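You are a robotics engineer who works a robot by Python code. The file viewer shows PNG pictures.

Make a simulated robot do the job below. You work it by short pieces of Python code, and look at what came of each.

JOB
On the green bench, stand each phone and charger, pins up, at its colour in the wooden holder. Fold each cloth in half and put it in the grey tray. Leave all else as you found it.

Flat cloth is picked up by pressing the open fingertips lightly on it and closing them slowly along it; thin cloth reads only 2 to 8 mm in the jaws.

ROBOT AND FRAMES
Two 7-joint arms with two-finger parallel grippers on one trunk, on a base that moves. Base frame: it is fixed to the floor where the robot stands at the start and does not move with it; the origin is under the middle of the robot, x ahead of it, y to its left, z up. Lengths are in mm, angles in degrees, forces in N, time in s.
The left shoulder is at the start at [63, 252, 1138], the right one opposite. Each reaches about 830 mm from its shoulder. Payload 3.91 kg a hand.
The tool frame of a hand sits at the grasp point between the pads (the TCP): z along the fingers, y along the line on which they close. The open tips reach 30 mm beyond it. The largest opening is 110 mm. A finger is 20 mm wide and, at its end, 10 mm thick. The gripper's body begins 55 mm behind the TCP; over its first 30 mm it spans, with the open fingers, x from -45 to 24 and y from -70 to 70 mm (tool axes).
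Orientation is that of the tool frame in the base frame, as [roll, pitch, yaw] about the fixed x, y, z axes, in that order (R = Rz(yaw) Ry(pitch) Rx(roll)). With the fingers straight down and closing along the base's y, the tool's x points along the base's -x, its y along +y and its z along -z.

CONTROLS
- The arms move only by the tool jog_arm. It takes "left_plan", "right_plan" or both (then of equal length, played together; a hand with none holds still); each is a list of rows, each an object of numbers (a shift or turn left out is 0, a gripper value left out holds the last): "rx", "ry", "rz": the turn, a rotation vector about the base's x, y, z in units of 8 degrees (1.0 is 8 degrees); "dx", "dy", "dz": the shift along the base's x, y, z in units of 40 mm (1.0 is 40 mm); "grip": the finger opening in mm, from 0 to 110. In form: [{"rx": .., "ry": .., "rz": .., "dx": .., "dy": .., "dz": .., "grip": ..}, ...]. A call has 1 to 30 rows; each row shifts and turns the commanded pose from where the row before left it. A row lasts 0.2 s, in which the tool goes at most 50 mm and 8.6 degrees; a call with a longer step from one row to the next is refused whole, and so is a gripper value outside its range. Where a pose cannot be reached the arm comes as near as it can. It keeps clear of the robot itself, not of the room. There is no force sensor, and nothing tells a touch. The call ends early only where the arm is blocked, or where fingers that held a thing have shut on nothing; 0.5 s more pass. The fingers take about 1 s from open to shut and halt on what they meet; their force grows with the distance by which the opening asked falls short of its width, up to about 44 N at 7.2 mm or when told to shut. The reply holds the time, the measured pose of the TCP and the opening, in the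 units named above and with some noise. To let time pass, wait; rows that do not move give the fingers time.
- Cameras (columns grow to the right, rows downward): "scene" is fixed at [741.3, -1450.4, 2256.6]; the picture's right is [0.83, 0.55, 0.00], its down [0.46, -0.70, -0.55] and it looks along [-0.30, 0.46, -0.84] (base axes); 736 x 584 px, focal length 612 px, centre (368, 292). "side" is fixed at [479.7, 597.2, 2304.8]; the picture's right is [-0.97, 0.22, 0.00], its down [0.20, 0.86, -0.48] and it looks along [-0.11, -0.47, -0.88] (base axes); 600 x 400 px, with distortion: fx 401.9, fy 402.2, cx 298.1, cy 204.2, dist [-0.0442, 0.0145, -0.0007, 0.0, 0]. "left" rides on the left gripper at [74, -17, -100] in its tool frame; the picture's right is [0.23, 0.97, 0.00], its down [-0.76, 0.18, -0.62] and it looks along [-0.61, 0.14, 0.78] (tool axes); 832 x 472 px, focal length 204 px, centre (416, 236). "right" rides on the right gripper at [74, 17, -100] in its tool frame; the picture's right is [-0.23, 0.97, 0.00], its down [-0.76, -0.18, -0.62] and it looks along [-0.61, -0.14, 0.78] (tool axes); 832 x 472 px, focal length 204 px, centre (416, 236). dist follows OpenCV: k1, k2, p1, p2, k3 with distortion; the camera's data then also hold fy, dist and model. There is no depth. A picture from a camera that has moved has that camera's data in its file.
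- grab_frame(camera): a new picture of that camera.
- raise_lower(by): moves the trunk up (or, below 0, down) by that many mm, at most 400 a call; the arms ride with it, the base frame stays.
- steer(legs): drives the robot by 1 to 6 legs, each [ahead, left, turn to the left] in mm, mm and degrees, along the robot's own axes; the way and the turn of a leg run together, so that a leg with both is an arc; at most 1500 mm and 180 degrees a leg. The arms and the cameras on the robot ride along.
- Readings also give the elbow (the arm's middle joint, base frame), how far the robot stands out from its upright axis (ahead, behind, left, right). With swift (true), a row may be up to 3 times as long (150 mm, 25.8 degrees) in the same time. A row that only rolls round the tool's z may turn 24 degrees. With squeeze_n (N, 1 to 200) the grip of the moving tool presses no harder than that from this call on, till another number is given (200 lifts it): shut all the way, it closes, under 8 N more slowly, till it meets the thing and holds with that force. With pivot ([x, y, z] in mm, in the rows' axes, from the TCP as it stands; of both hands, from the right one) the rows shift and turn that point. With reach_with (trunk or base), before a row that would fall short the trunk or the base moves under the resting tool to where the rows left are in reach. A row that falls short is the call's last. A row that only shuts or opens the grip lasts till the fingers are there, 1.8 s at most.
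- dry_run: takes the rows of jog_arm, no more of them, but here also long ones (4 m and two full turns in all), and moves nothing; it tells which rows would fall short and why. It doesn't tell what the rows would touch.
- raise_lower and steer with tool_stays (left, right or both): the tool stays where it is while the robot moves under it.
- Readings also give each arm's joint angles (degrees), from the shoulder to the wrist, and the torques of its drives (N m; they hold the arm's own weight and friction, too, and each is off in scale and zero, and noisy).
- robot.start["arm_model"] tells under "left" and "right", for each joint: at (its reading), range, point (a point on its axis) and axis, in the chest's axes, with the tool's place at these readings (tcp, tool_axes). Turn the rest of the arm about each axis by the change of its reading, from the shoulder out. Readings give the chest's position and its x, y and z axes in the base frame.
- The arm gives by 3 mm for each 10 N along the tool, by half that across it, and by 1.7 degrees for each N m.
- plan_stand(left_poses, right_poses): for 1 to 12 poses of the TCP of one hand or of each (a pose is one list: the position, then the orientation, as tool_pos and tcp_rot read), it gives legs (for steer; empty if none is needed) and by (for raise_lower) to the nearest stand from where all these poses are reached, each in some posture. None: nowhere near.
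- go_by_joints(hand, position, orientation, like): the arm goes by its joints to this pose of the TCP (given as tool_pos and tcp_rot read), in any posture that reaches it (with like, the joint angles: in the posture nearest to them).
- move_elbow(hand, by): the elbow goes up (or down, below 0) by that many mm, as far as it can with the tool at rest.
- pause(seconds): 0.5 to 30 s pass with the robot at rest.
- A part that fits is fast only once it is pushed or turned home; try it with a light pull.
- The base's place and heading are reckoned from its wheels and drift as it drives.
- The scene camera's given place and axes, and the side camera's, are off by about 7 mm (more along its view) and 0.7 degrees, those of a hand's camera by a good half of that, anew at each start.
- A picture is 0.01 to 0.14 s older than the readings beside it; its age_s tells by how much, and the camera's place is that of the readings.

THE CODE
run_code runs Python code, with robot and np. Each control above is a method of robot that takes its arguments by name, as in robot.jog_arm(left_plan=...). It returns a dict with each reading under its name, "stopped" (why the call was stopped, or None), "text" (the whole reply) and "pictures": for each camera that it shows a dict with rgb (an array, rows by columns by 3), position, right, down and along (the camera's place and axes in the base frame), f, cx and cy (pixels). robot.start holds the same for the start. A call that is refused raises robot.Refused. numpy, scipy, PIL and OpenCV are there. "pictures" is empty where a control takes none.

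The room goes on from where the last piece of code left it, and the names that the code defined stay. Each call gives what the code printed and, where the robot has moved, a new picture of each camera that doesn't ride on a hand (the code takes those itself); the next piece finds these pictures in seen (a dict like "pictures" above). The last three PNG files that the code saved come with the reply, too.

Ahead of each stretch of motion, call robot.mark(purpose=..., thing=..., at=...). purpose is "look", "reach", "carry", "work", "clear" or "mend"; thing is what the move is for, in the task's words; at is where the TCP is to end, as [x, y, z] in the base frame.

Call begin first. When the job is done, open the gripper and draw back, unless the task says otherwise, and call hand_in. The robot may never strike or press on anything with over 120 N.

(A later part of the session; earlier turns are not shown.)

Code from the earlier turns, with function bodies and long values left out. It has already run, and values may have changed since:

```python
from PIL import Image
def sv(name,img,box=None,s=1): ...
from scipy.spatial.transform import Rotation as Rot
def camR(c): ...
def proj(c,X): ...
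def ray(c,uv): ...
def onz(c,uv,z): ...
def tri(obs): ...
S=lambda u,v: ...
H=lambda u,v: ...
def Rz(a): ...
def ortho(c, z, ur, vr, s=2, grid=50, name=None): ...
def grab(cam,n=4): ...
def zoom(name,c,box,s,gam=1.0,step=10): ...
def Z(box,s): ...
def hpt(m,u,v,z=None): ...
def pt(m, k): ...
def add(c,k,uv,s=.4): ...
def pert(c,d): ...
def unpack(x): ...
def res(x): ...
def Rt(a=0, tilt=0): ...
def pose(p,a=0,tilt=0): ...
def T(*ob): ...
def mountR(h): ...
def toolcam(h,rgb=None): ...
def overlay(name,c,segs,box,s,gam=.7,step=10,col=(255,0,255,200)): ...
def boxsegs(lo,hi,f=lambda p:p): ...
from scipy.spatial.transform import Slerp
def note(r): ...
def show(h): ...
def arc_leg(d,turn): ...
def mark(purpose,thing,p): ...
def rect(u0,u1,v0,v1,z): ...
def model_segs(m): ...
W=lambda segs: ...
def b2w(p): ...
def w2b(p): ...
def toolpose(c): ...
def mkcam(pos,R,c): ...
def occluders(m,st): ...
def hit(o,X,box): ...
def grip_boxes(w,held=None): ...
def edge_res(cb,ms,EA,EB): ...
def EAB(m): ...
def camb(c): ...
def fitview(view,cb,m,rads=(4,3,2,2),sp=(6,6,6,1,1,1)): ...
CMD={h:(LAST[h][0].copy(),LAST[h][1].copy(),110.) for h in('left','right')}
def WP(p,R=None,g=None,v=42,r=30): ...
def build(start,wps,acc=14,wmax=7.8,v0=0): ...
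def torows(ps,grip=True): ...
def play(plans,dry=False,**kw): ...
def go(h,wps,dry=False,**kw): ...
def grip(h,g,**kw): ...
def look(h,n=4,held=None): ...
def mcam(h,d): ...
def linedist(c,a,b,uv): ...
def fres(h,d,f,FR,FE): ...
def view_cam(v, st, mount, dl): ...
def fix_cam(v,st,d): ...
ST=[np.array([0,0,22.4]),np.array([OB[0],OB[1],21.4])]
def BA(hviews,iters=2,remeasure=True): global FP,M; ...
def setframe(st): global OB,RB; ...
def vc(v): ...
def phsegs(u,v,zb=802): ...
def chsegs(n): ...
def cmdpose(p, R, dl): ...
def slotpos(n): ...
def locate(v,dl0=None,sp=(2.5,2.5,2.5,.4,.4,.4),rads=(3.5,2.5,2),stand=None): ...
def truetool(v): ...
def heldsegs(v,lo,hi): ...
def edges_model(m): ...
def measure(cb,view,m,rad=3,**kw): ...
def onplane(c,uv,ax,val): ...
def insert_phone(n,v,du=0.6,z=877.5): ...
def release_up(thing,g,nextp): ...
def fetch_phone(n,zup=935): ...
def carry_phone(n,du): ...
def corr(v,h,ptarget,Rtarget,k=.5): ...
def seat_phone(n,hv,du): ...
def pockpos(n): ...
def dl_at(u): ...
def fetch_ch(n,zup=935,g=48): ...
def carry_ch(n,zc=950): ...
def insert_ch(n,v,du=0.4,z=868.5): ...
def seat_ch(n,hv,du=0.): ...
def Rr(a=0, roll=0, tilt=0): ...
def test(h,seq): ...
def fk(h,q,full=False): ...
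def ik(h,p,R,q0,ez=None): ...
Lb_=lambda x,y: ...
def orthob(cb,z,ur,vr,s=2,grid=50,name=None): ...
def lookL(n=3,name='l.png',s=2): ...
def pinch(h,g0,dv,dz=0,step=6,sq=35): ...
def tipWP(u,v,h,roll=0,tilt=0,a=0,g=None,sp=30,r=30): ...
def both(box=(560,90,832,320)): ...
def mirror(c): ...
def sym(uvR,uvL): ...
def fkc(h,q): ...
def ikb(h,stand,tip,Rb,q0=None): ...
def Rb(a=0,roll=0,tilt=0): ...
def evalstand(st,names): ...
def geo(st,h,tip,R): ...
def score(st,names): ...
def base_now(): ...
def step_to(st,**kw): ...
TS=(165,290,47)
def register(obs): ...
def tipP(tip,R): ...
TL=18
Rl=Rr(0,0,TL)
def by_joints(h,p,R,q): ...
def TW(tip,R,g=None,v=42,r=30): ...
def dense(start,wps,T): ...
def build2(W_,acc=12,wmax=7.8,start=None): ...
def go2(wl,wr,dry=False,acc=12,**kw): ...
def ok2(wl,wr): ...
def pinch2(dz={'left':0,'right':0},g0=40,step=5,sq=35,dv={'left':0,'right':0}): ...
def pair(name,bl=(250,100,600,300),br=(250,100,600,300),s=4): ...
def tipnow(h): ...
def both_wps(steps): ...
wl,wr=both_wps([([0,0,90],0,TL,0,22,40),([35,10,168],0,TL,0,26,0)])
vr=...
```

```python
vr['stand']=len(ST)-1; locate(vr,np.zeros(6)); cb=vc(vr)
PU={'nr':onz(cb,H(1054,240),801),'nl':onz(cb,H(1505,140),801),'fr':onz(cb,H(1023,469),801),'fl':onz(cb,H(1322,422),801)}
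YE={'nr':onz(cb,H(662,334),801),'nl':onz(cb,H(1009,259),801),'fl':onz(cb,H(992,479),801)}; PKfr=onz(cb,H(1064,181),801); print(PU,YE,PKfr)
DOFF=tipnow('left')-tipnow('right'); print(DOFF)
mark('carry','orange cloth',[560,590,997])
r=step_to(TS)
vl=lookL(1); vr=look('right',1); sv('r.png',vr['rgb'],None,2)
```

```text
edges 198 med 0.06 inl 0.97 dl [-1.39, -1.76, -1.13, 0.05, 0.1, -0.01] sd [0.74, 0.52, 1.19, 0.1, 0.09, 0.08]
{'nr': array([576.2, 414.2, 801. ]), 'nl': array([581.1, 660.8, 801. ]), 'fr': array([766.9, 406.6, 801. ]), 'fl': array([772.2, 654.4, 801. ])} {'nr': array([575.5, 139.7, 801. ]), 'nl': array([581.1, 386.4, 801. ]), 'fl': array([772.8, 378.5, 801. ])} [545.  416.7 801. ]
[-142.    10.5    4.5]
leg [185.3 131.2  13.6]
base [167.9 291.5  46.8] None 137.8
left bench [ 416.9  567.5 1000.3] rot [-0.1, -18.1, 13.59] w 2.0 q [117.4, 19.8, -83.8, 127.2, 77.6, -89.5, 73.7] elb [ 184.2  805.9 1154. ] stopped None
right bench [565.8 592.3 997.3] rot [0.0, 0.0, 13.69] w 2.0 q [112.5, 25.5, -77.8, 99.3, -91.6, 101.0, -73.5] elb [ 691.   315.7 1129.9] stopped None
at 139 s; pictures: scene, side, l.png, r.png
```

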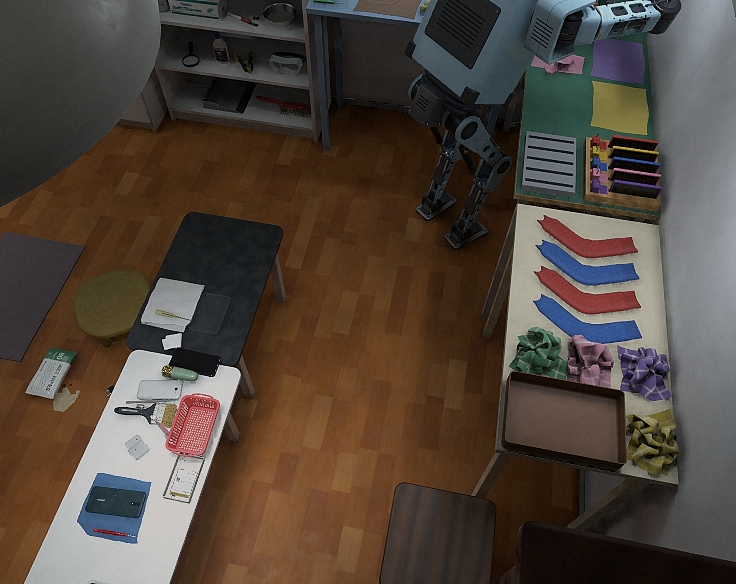

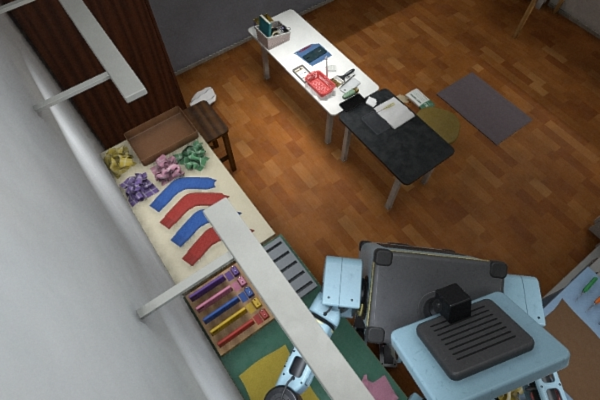

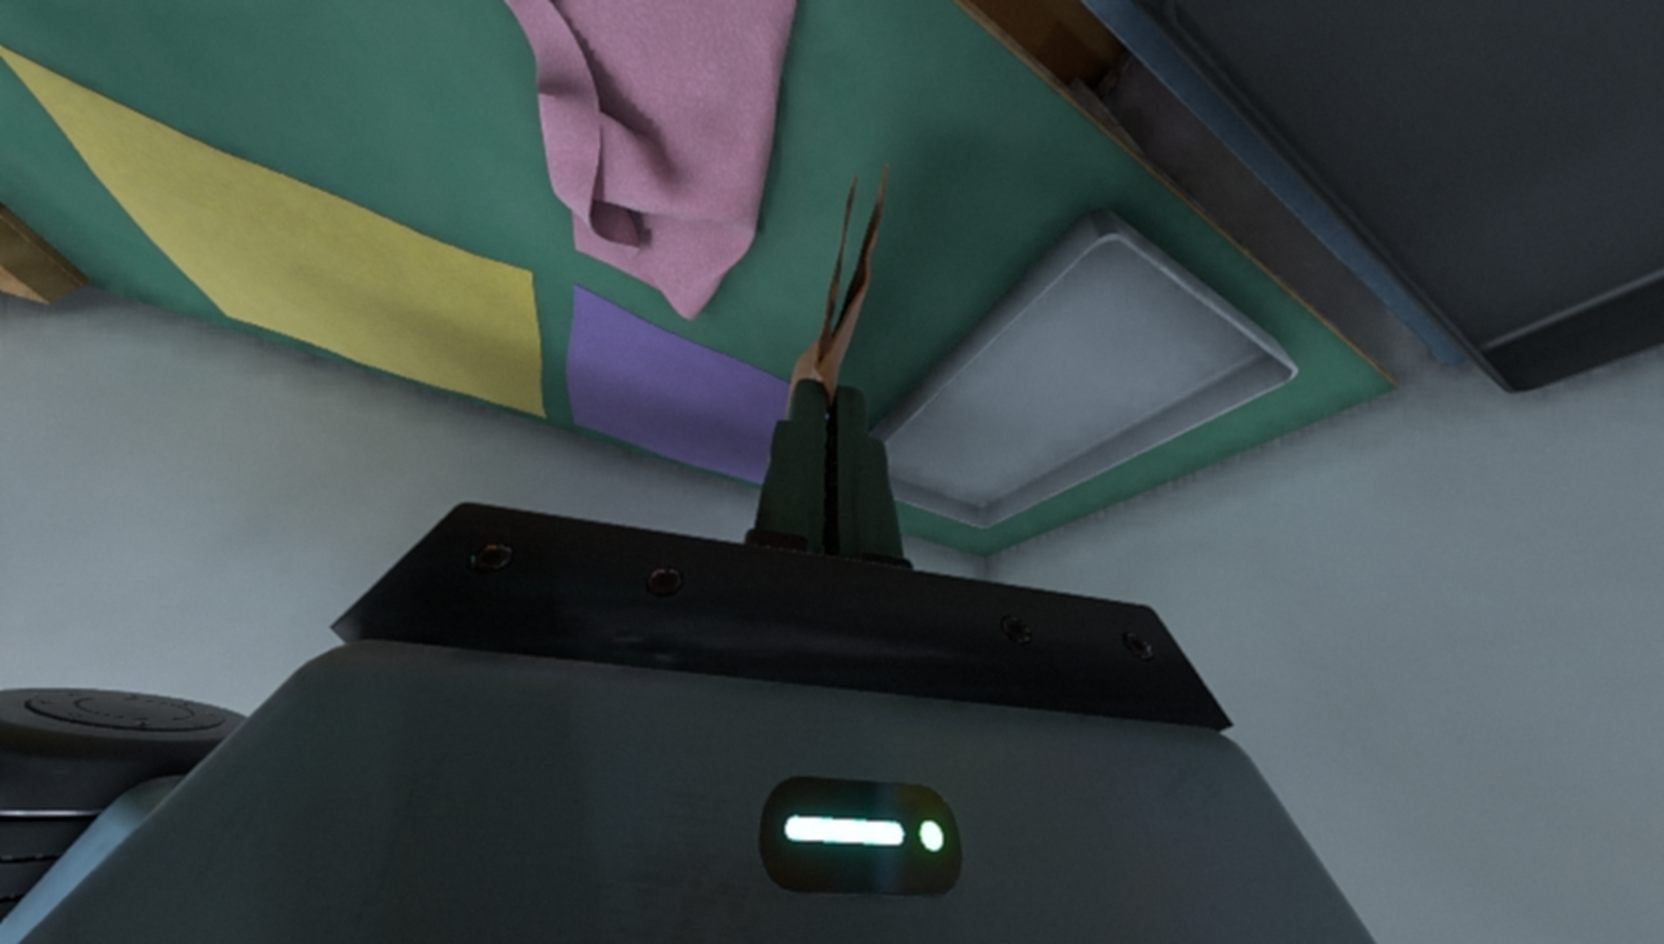

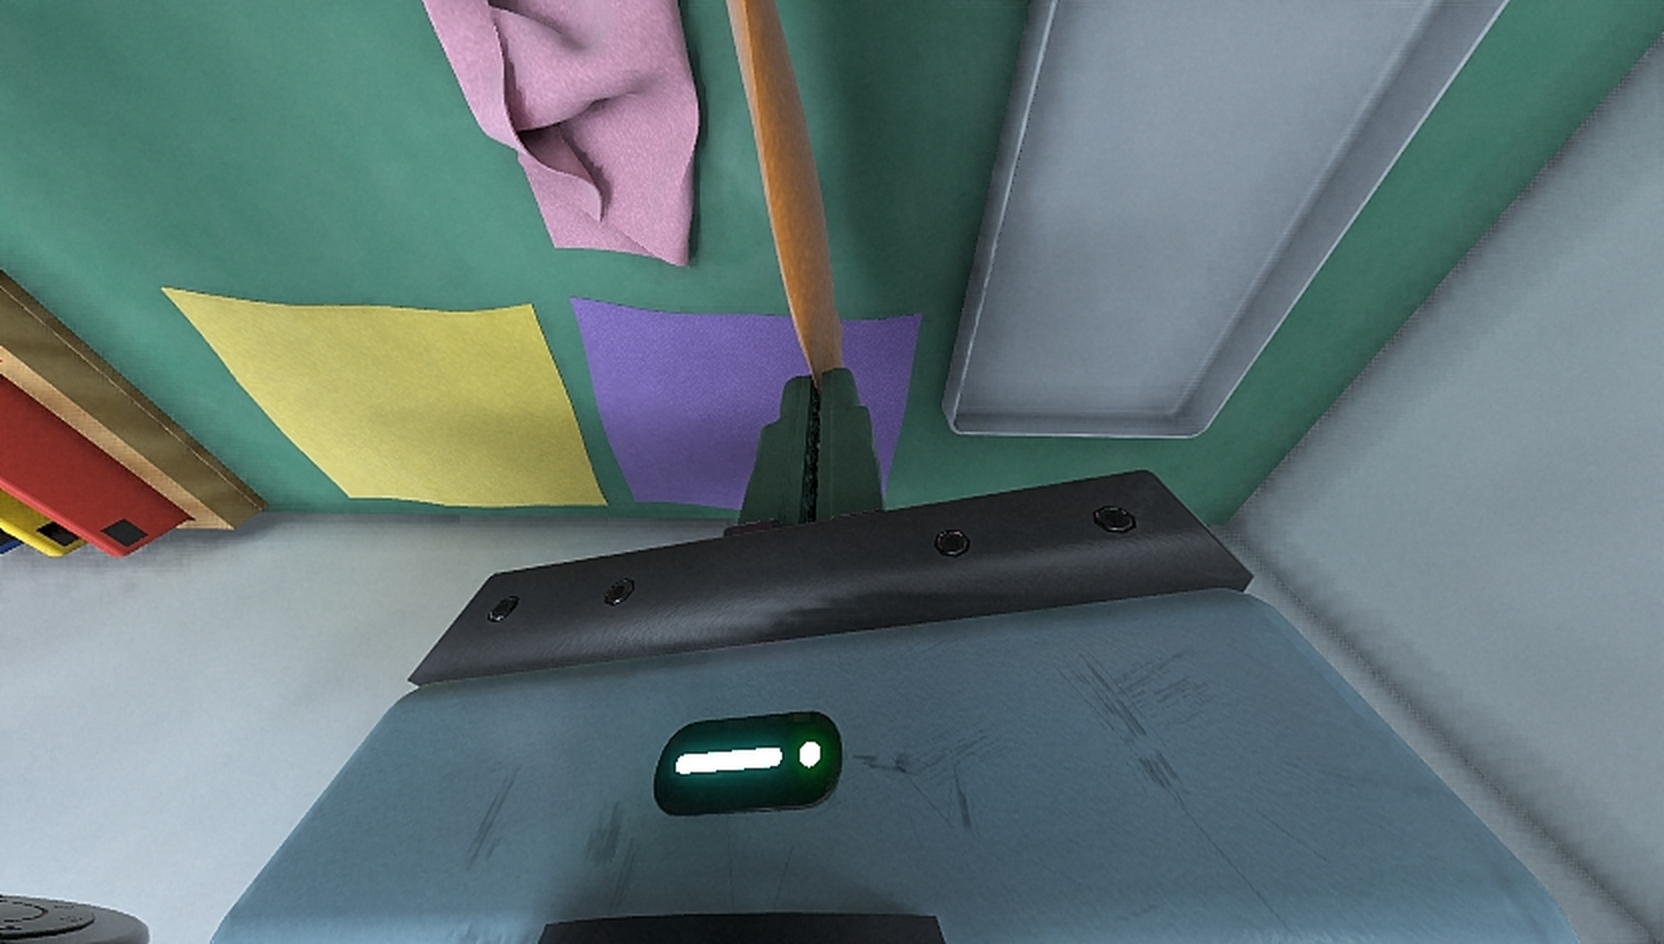

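```python
register([(vr,YE['nr'],H(162,288)),(vr,YE['nl'],H(532,304)),(vr,YE['fl'],H(608,505)),(vr,PU['nr'],H(569,298)),(vr,PU['nl'],H(921,314)),(vr,PU['fr'],H(634,500))])
vl['stand']=len(ST)-1
a=orthob(vc(vr),835,(330,720),(620,960),2.3); b=orthob(vc(vl),835,(330,720),(620,960),2.3)
im=Image.new('RGB',(a.width*2,a.height)); im.paste(a,(0,0)); im.paste(b,(a.width,0)); im.save('a.png')
print('left sees purple nr',onz(vc(vl),H(576,285),803),'yellow nl',onz(vc(vl),H(532,271),803), 'wall',onz(vc(vr),H(1400,340),801),onz(vc(vr),H(1600,90),801))
print(tipnow('left'),tipnow('right'))
def lay_wps(steps,doff,tl,tr,uc=510):
    wl=[];wr=[]
    for v,z,roll,sp,bl in steps:
        pr=np.array([uc-doff[0]/2+3,v,z]); wr.append(TW(pr,Rr(0,roll,tr),v=sp,r=bl)); wl.append(TW(pr+doff,Rr(0,roll,tl),v=sp,r=bl))
    return wl,wr
DO=np.array([-142.3,6,4])
wl,wr=lay_wps([(760,965,-22,36,50),(850,945,-35,24,0),(846,912,-35,14,15),(795,858,-32,20,20),(742,818,-25,16,0)],DO,TL,0)
ok2(wl,wr); print(len(build2({'left':wl,'right':wr})['left']))
```

```text
stand [ 0.7  1.7 20. ] -> [ 0.4  4.7 19.6] res [ 0.4 -0.4 -0.   0.3 -0.2 -0.6  0.2  0.1 -0.5 -0.2  0.1 -0. ]
base [165.1 289.8  47.2]
left sees purple nr [570.7 421.1 803. ] yellow nl [574.3 392.3 803. ] wall [ 592.  1024.6  801. ] [ 455.  1009.8  801. ]
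[421.  569.9 971.8] [560.6 593.5 967.3]
every row is in reach
22
at 140 s; pictures: scene, side, a.png
```

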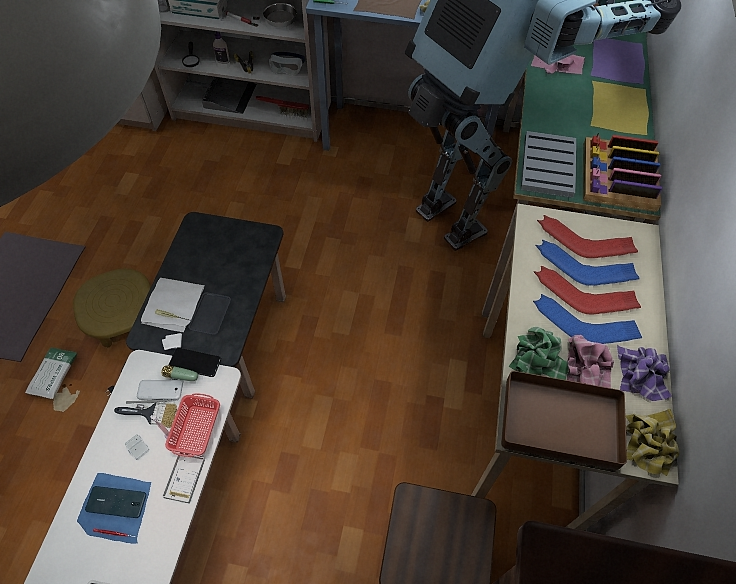

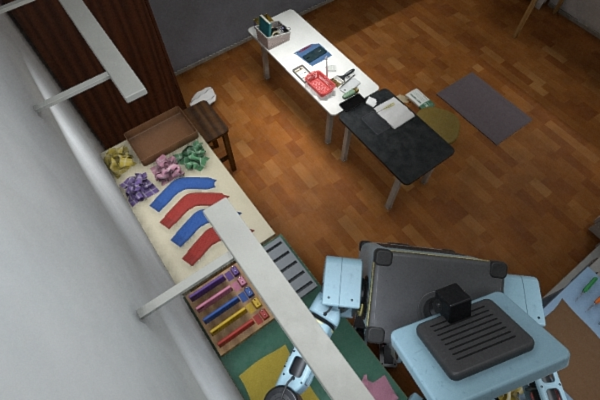

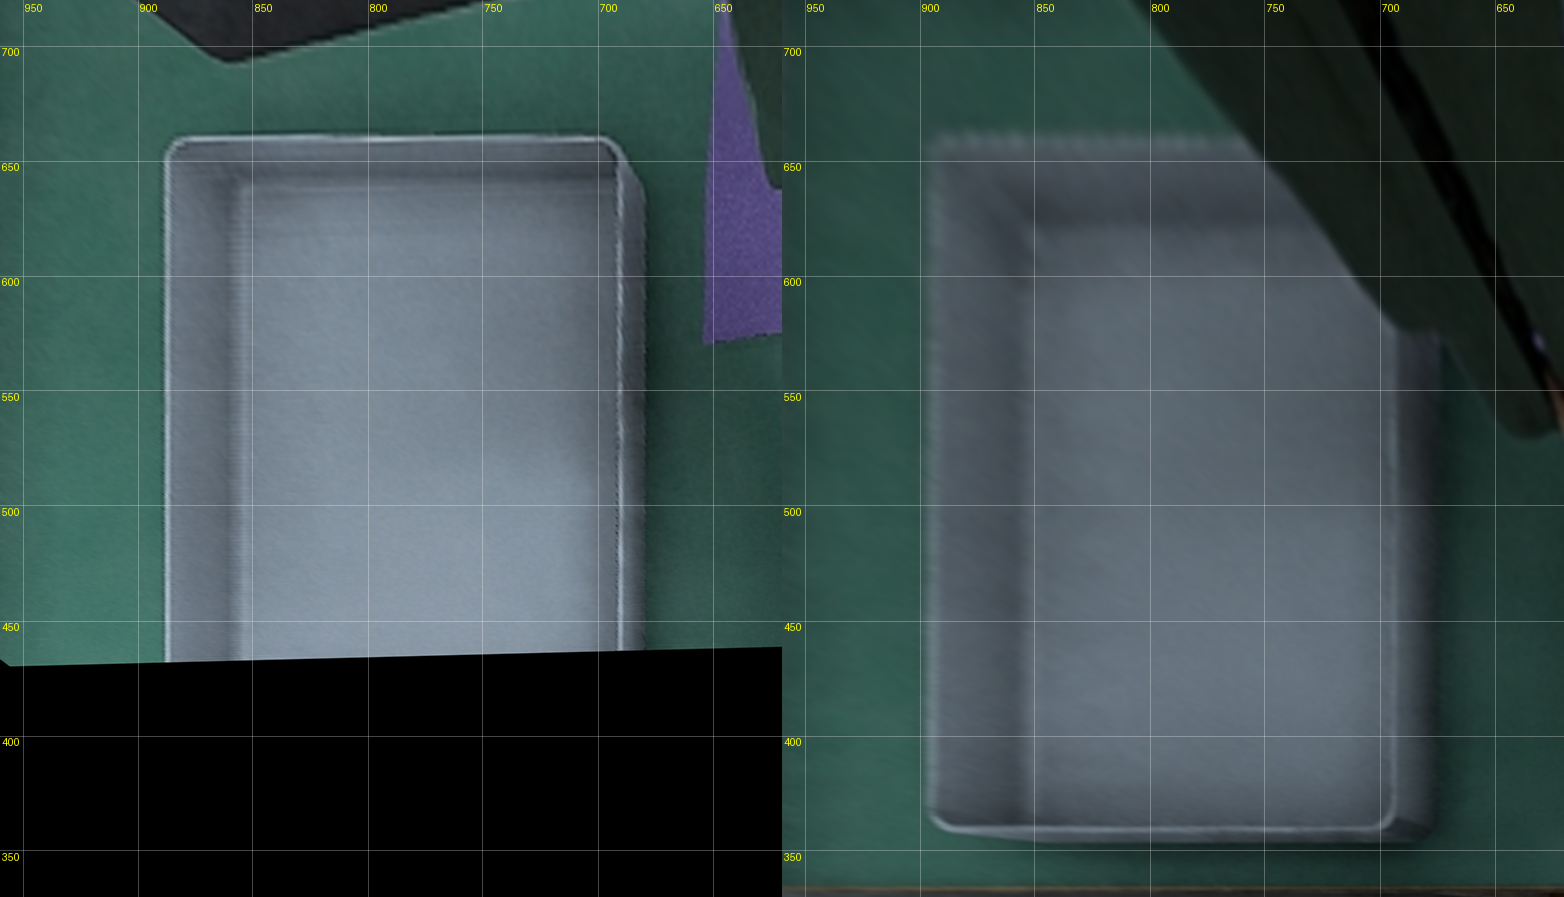

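```python
wl,wr=lay_wps([(750,966,-20,34,60),(846,940,-35,24,0)],DO,TL,0)
mark('carry','orange cloth',w2b(wr[-1]['p'])); r=go2(wl,wr,acc=6)
vl=lookL(1); vr=look('right',1); sv('r.png',vr['rgb'],None,2)
```

```text
rows 14 t 142.9 err [-0.1 -0.7 -0.3] left bench [432.5 834.9 967.1] rot [36.2, -14.8, -10.28] w 2.0 q [119.1, 36.4, -98.7, 109.5, 50.9, -81.9, 25.7] elb [  86.1  837.  1154.9] stopped None
rows 14 t 142.9 err [-0.1 -0.2 -0.1] right bench [584.  828.6 964.5] rot [35.1, 0.0, 0.22] w 2.0 q [106.1, 4.3, -75.6, 59.6, -112.3, 62.0, -78.5] elb [ 611.5  413.2 1093. ] stopped None
at 143 s; pictures: scene, side, l.png, r.png
```

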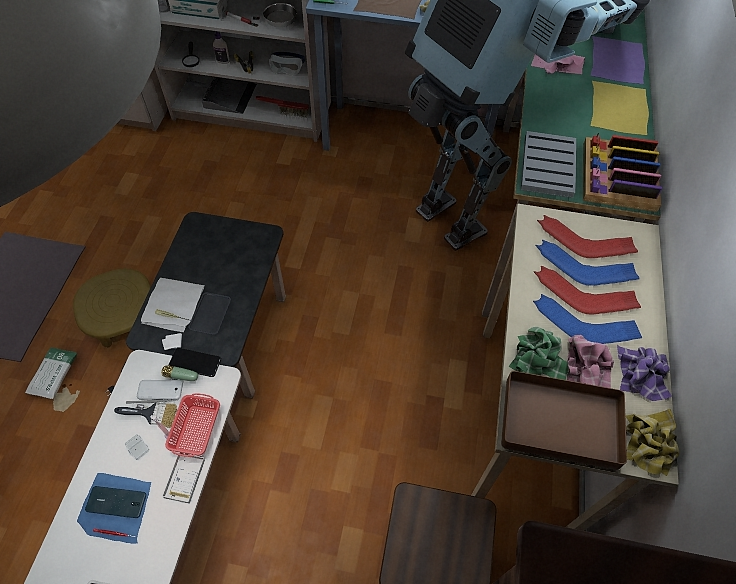

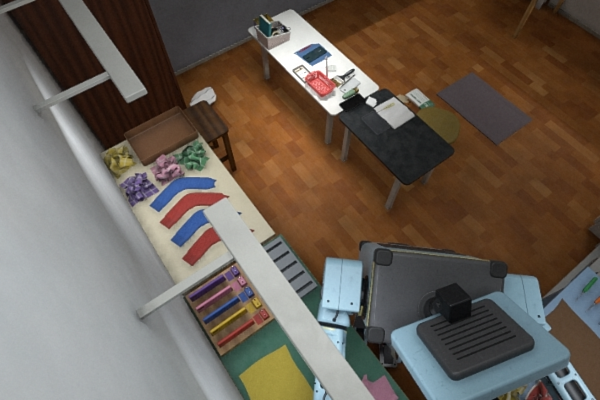

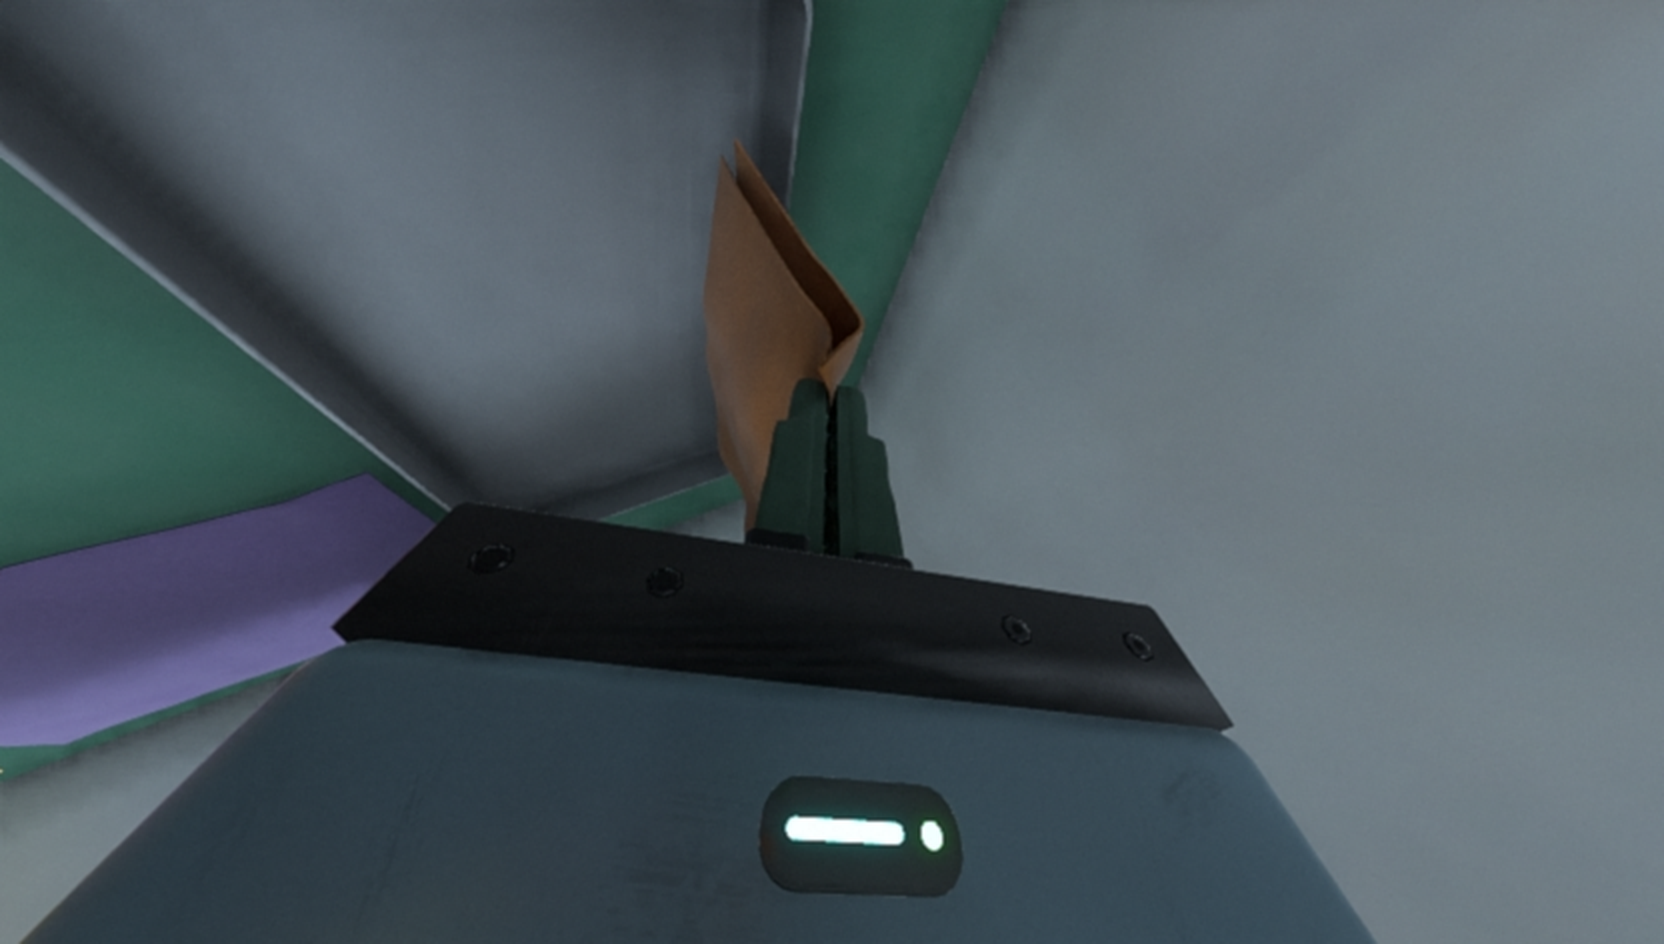

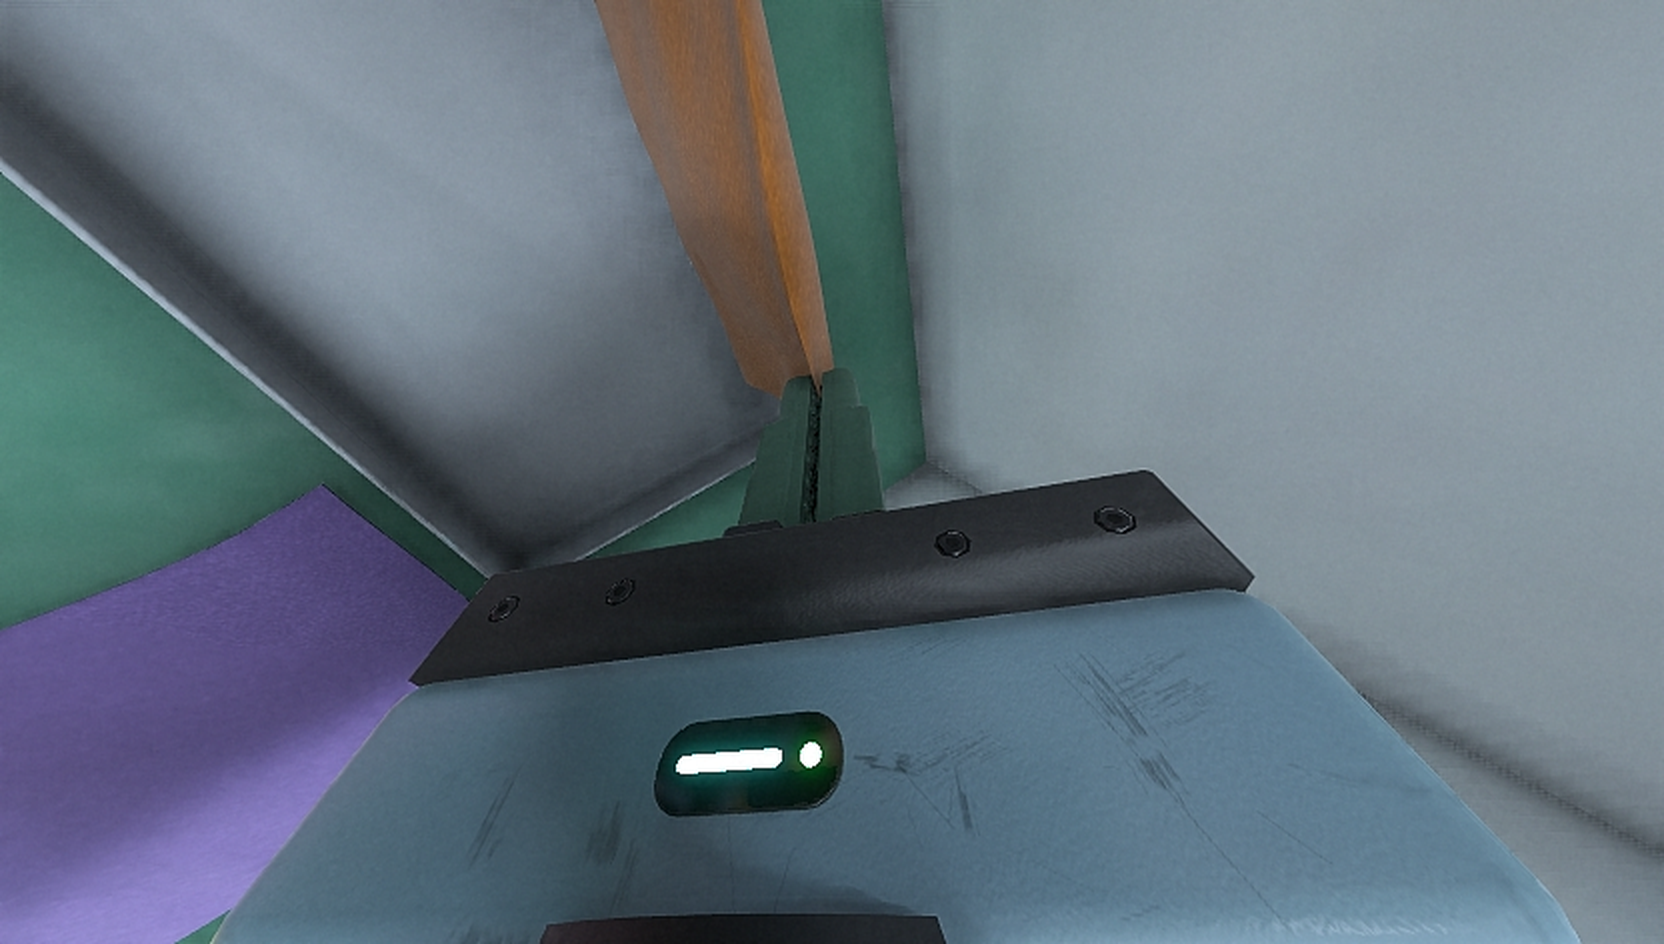

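```python
vl['stand']=len(ST)-1; cb=vc(vl); print([onplane(cb,H(*p),0,416) for p in [(722,157),(737,139)]])
wl,wr=lay_wps([(840,915,-35,14,12),(797,866,-32,20,20),(741,817,-26,16,0)],DO,TL,0)
if ok2(wl,wr):
    mark('carry','orange cloth',w2b(wr[-1]['p'])); r=go2(wl,wr,acc=7)
    vl=lookL(1); vr=look('right',1); sv('r.png',vr['rgb'],None,2)
```

```text
[array([416. , 861.4, 826.9]), array([416. , 875.2, 810.7])]
every row is in reach
rows 12 t 146.3 err [ 0.2 -0.7 -0.2] left bench [432.8 733.8 846.4] rot [27.3, -16.1, -8.08] w 2.0 q [106.3, 28.6, -103.0, 112.7, 43.0, -80.8, 41.6] elb [ 125.9  820.3 1083.9] stopped None
rows 12 t 146.3 err [-0.1 -0.6 -0.2] right bench [584.1 727.2 843.8] rot [26.1, -0.2, 0.02] w 2.0 q [96.2, 17.8, -82.4, 79.8, -118.0, 63.3, -69.4] elb [ 653.7  344.1 1035. ] stopped None
at 146 s; pictures: scene, side, l.png, r.png
```

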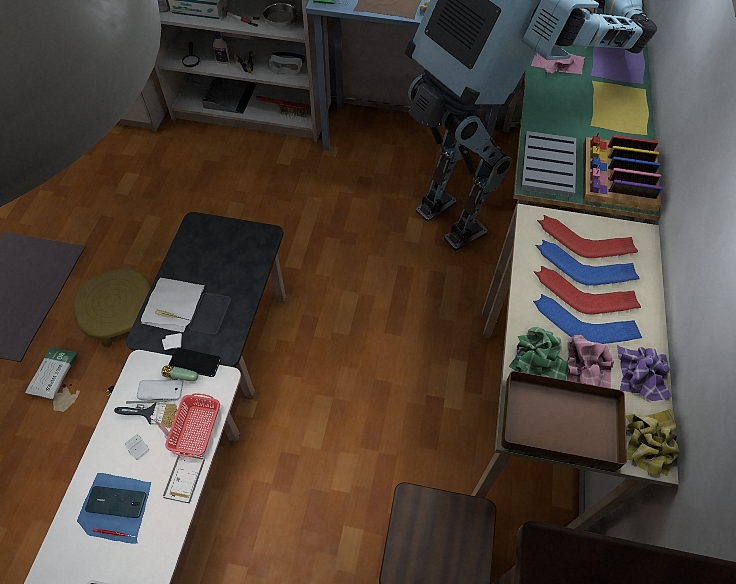

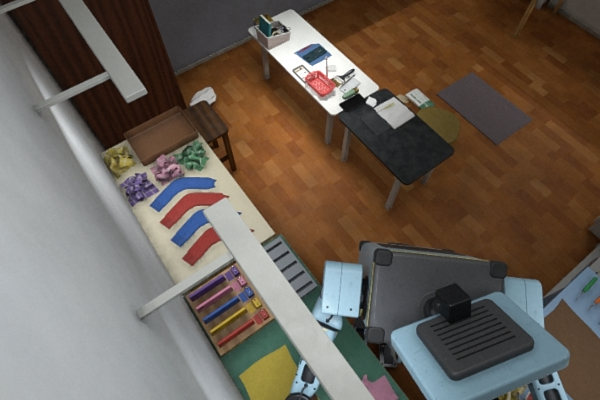

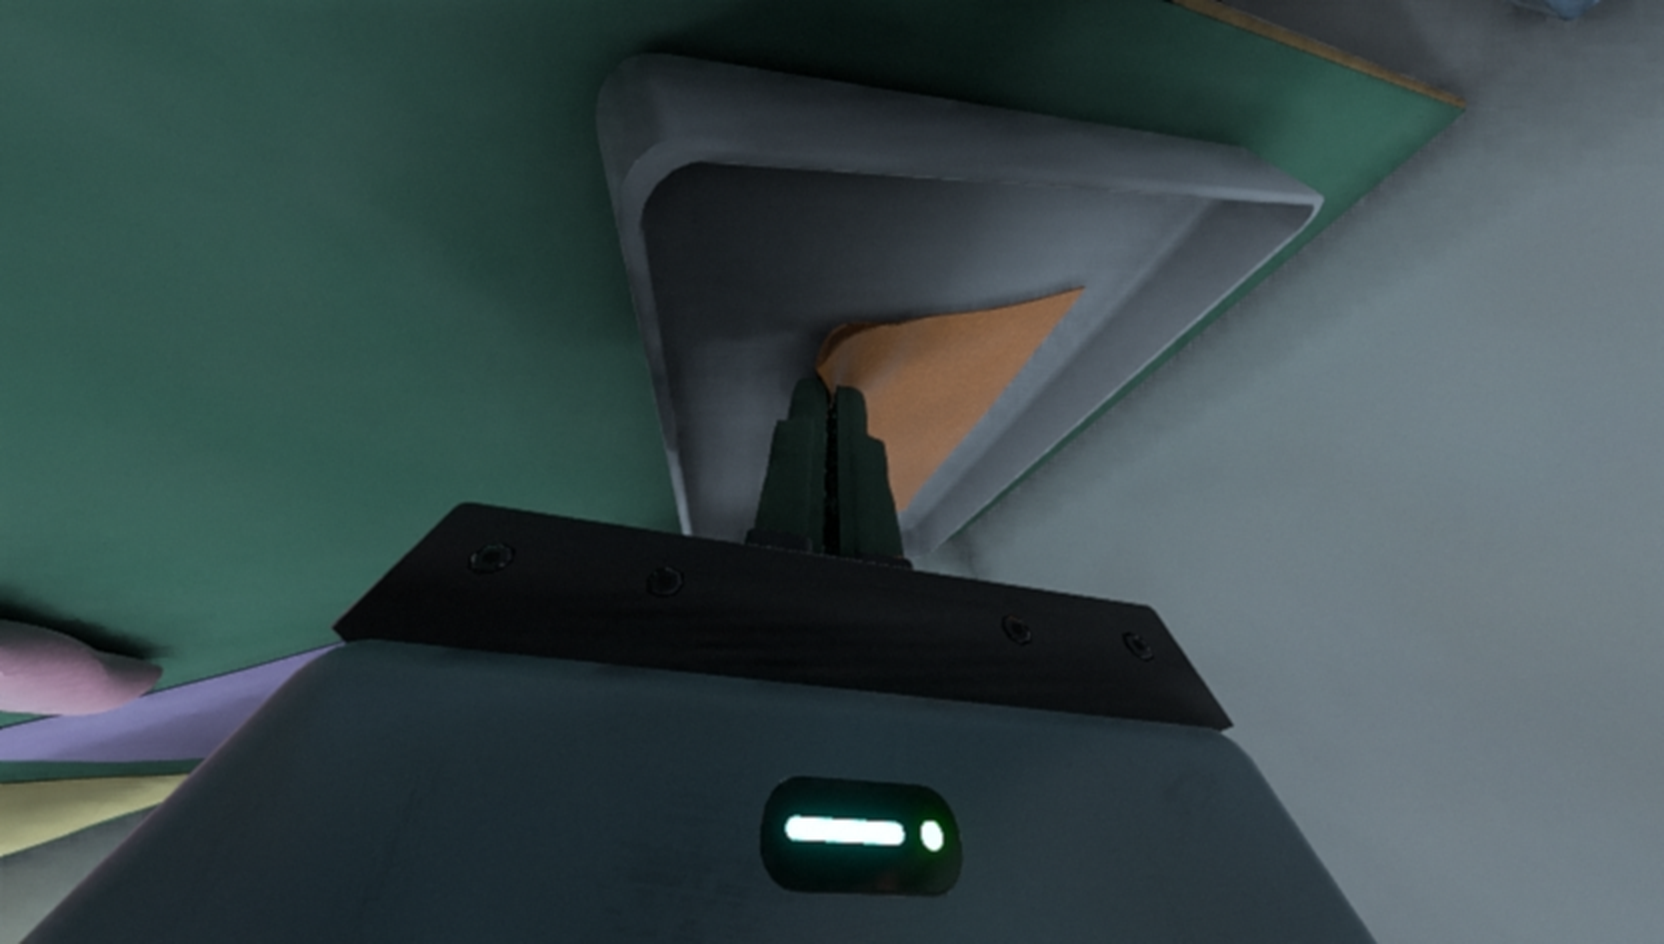

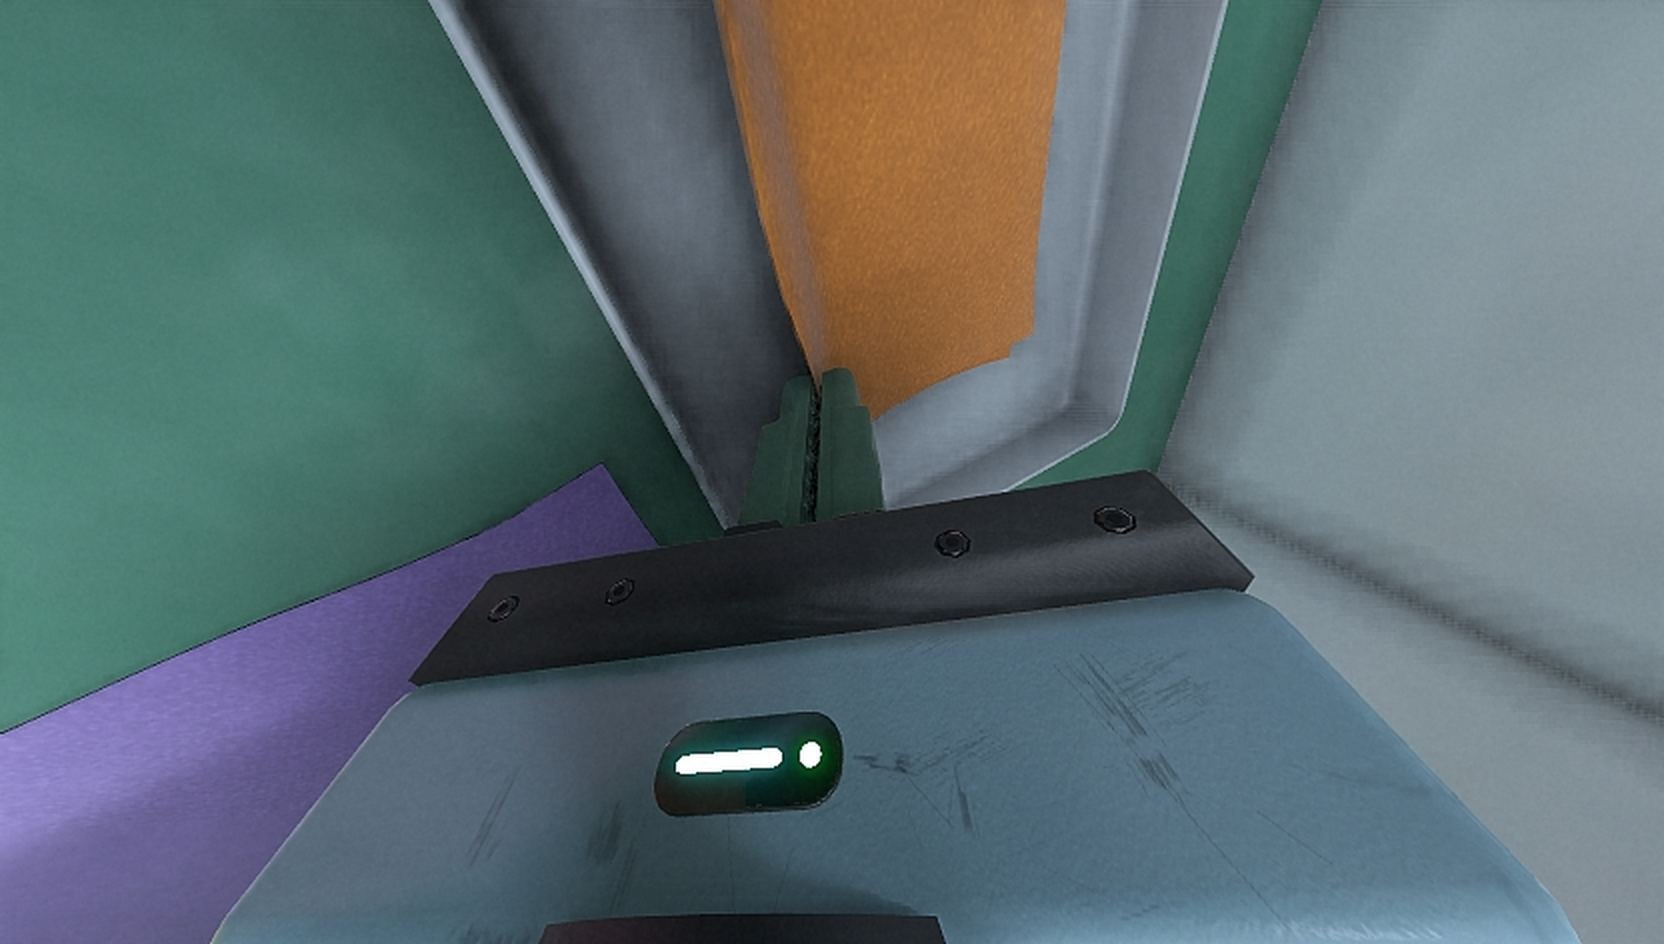

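```python
def grip2(g):
    r=note(robot.jog_arm(left_plan=[dict(grip=float(g))],right_plan=[dict(grip=float(g))]))
    for h in('left','right'): CMD[h]=(CMD[h][0],CMD[h][1],float(g)); show(h)
def away(thing,tl,tr,pl,pr,Rl_,Rr_,g=40):
    wl,wr=both_wps([([0,-14,30],-26,tl,tr,18,10),([0,-35,75],-18,tl,tr,34,40)])
    wl.append(TW(pl,Rl_,g)); wr.append(TW(pr,Rr_,g))
    for w in(wl,wr): w[0]['g']=18; w[1]['g']=18
    assert ok2(wl,wr)
    mark('clear',thing,w2b(wr[-1]['p'])); grip2(18); return go2(wl,wr)
r=away('orange cloth',TL,0,[400,560,905],[545,555,900],Rr(0,0,TL),Rr())
vl=lookL(2); vr=look('right',2); sv('r.png',vr['rgb'],None,2)
for v in(vl,vr): v['stand']=len(ST)-1; v['dl']=np.zeros(6)
```

```text
every row is in reach
left bench [432.8 733.8 846.3] rot [27.3, -16.1, -8.08] w 18.0 q [106.3, 28.6, -103.0, 112.7, 43.0, -80.8, 41.6] elb [ 125.9  820.3 1083.9] stopped None
right bench [584.2 727.2 843.7] rot [26.1, -0.2, 0.02] w 18.0 q [96.2, 17.8, -82.4, 79.8, -118.0, 63.3, -69.4] elb [ 653.2  343.2 1035. ] stopped None
rows 10 t 149.2 err [ 0.6 -0.8  0.4] left bench [391.3 559.2 933.9] rot [0.2, -18.1, 0.12] w 39.7 q [107.1, 23.5, -87.9, 131.8, 66.9, -85.6, 60.8] elb [ 155.2  811.2 1095.1] stopped None
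rows 10 t 149.2 err [ 0.3 -1.3 -0.3] right bench [545.3 553.7 929.7] rot [0.3, 0.0, 0.02] w 39.1 q [105.2, 30.9, -81.2, 110.2, -97.9, 95.9, -54.6] elb [ 698.1  286.9 1090.9] stopped None
at 149 s; pictures: scene, side, l.png, r.png
```

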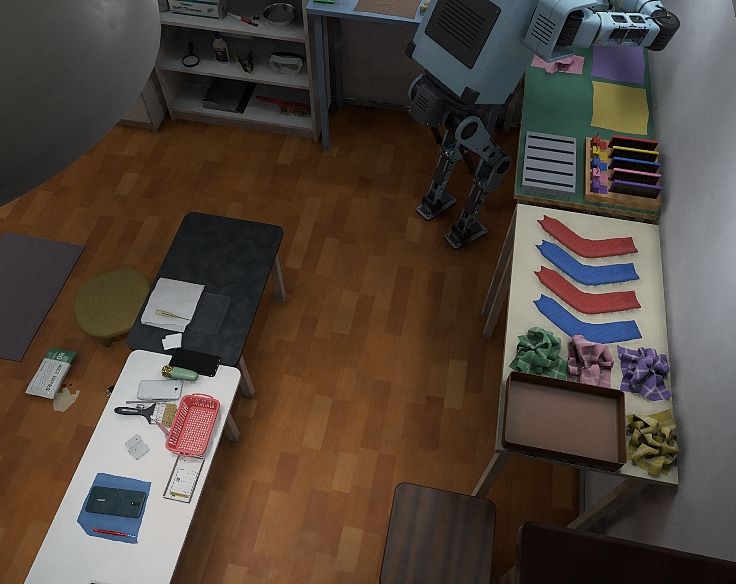

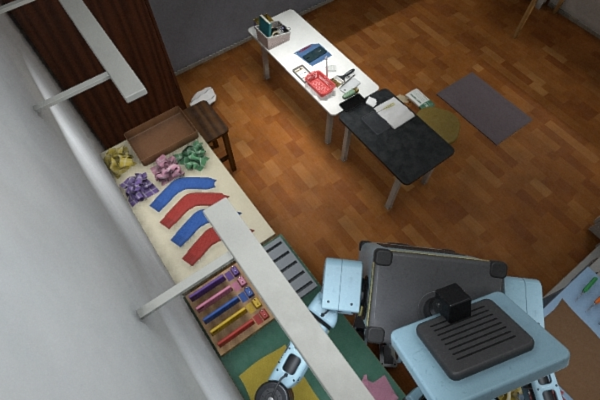

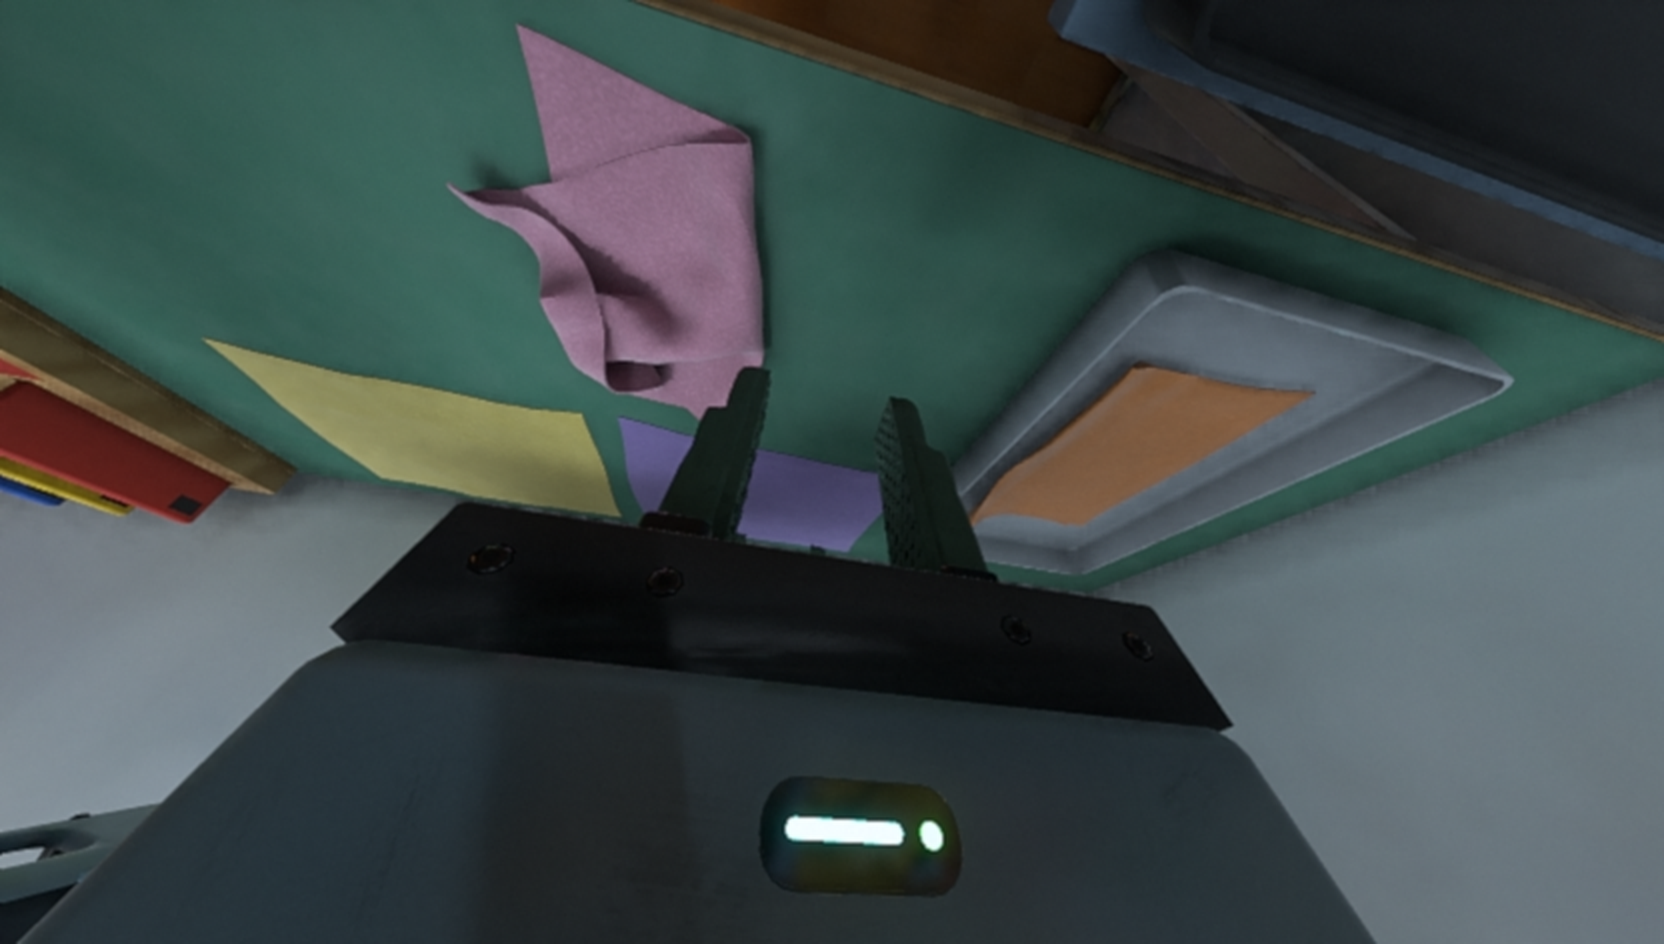

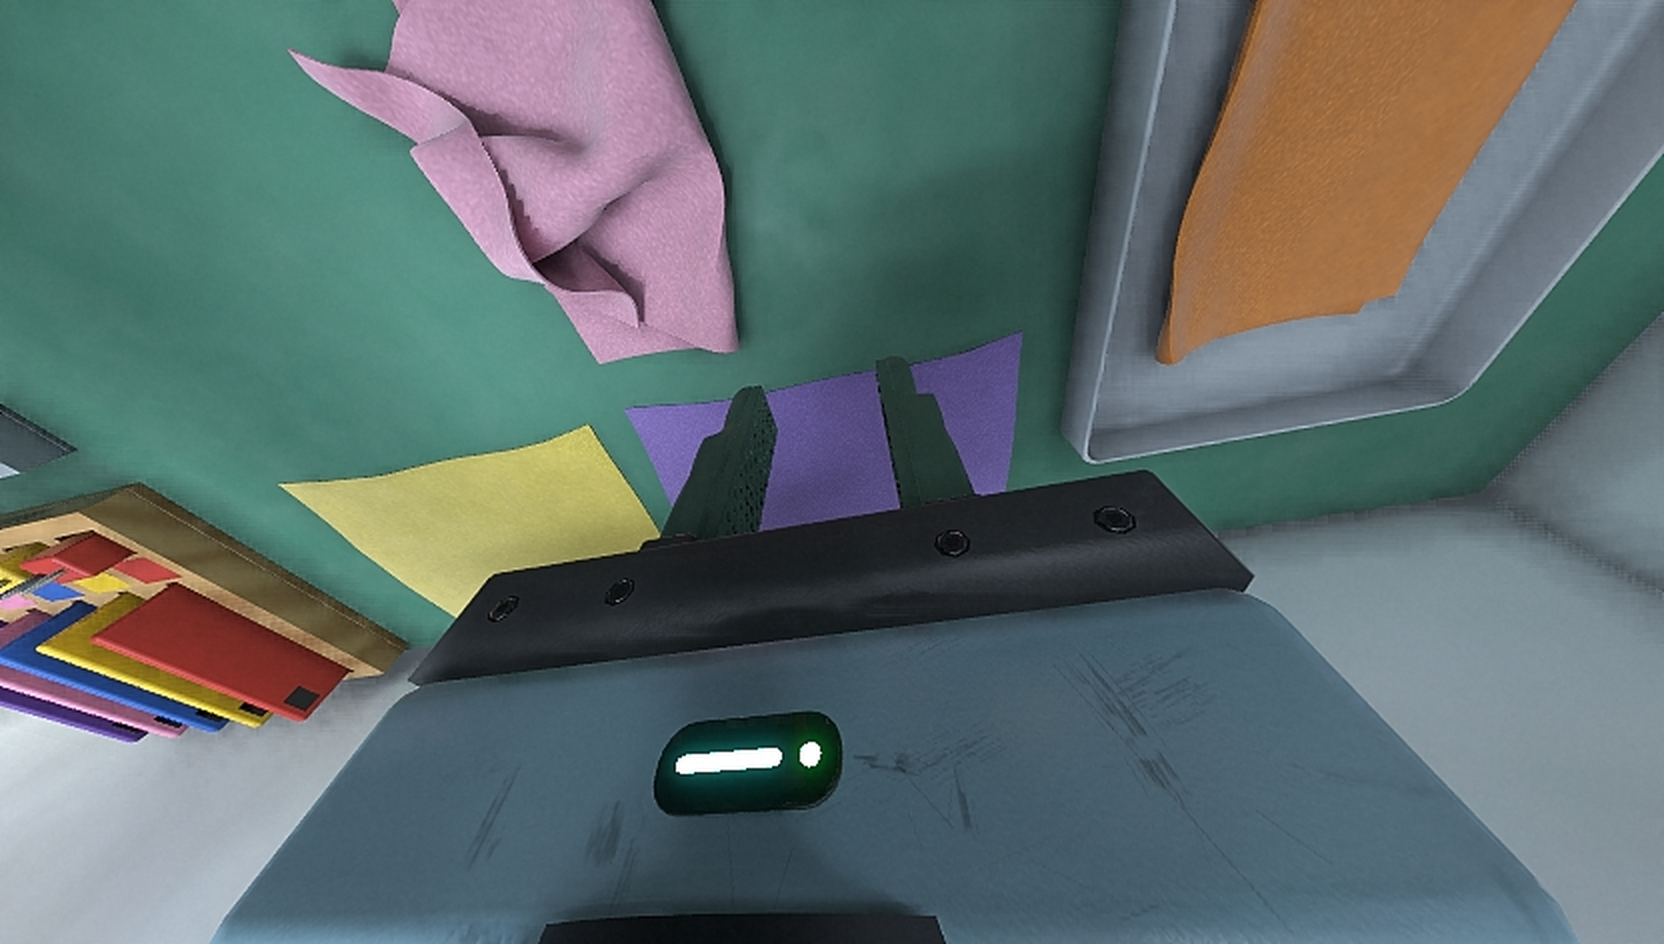

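```python
print(CMD)
print(base_now())
```

```text
{'left': (array([180.9, 663.3, 933.5]), array([[-0.9, -0.3,  0.3],
       [-0.3,  0.9,  0.1],
       [-0.3, -0. , -1. ]]), 40.0), 'right': (array([327.9, 710.3, 930. ]), array([[-0.9, -0.3,  0. ],
       [-0.3,  0.9,  0. ],
       [-0. , -0. , -1. ]]), 40.0)}
[165.2 290.1  47.2]
at 149 s; pictures: none, as the robot has not moved
```

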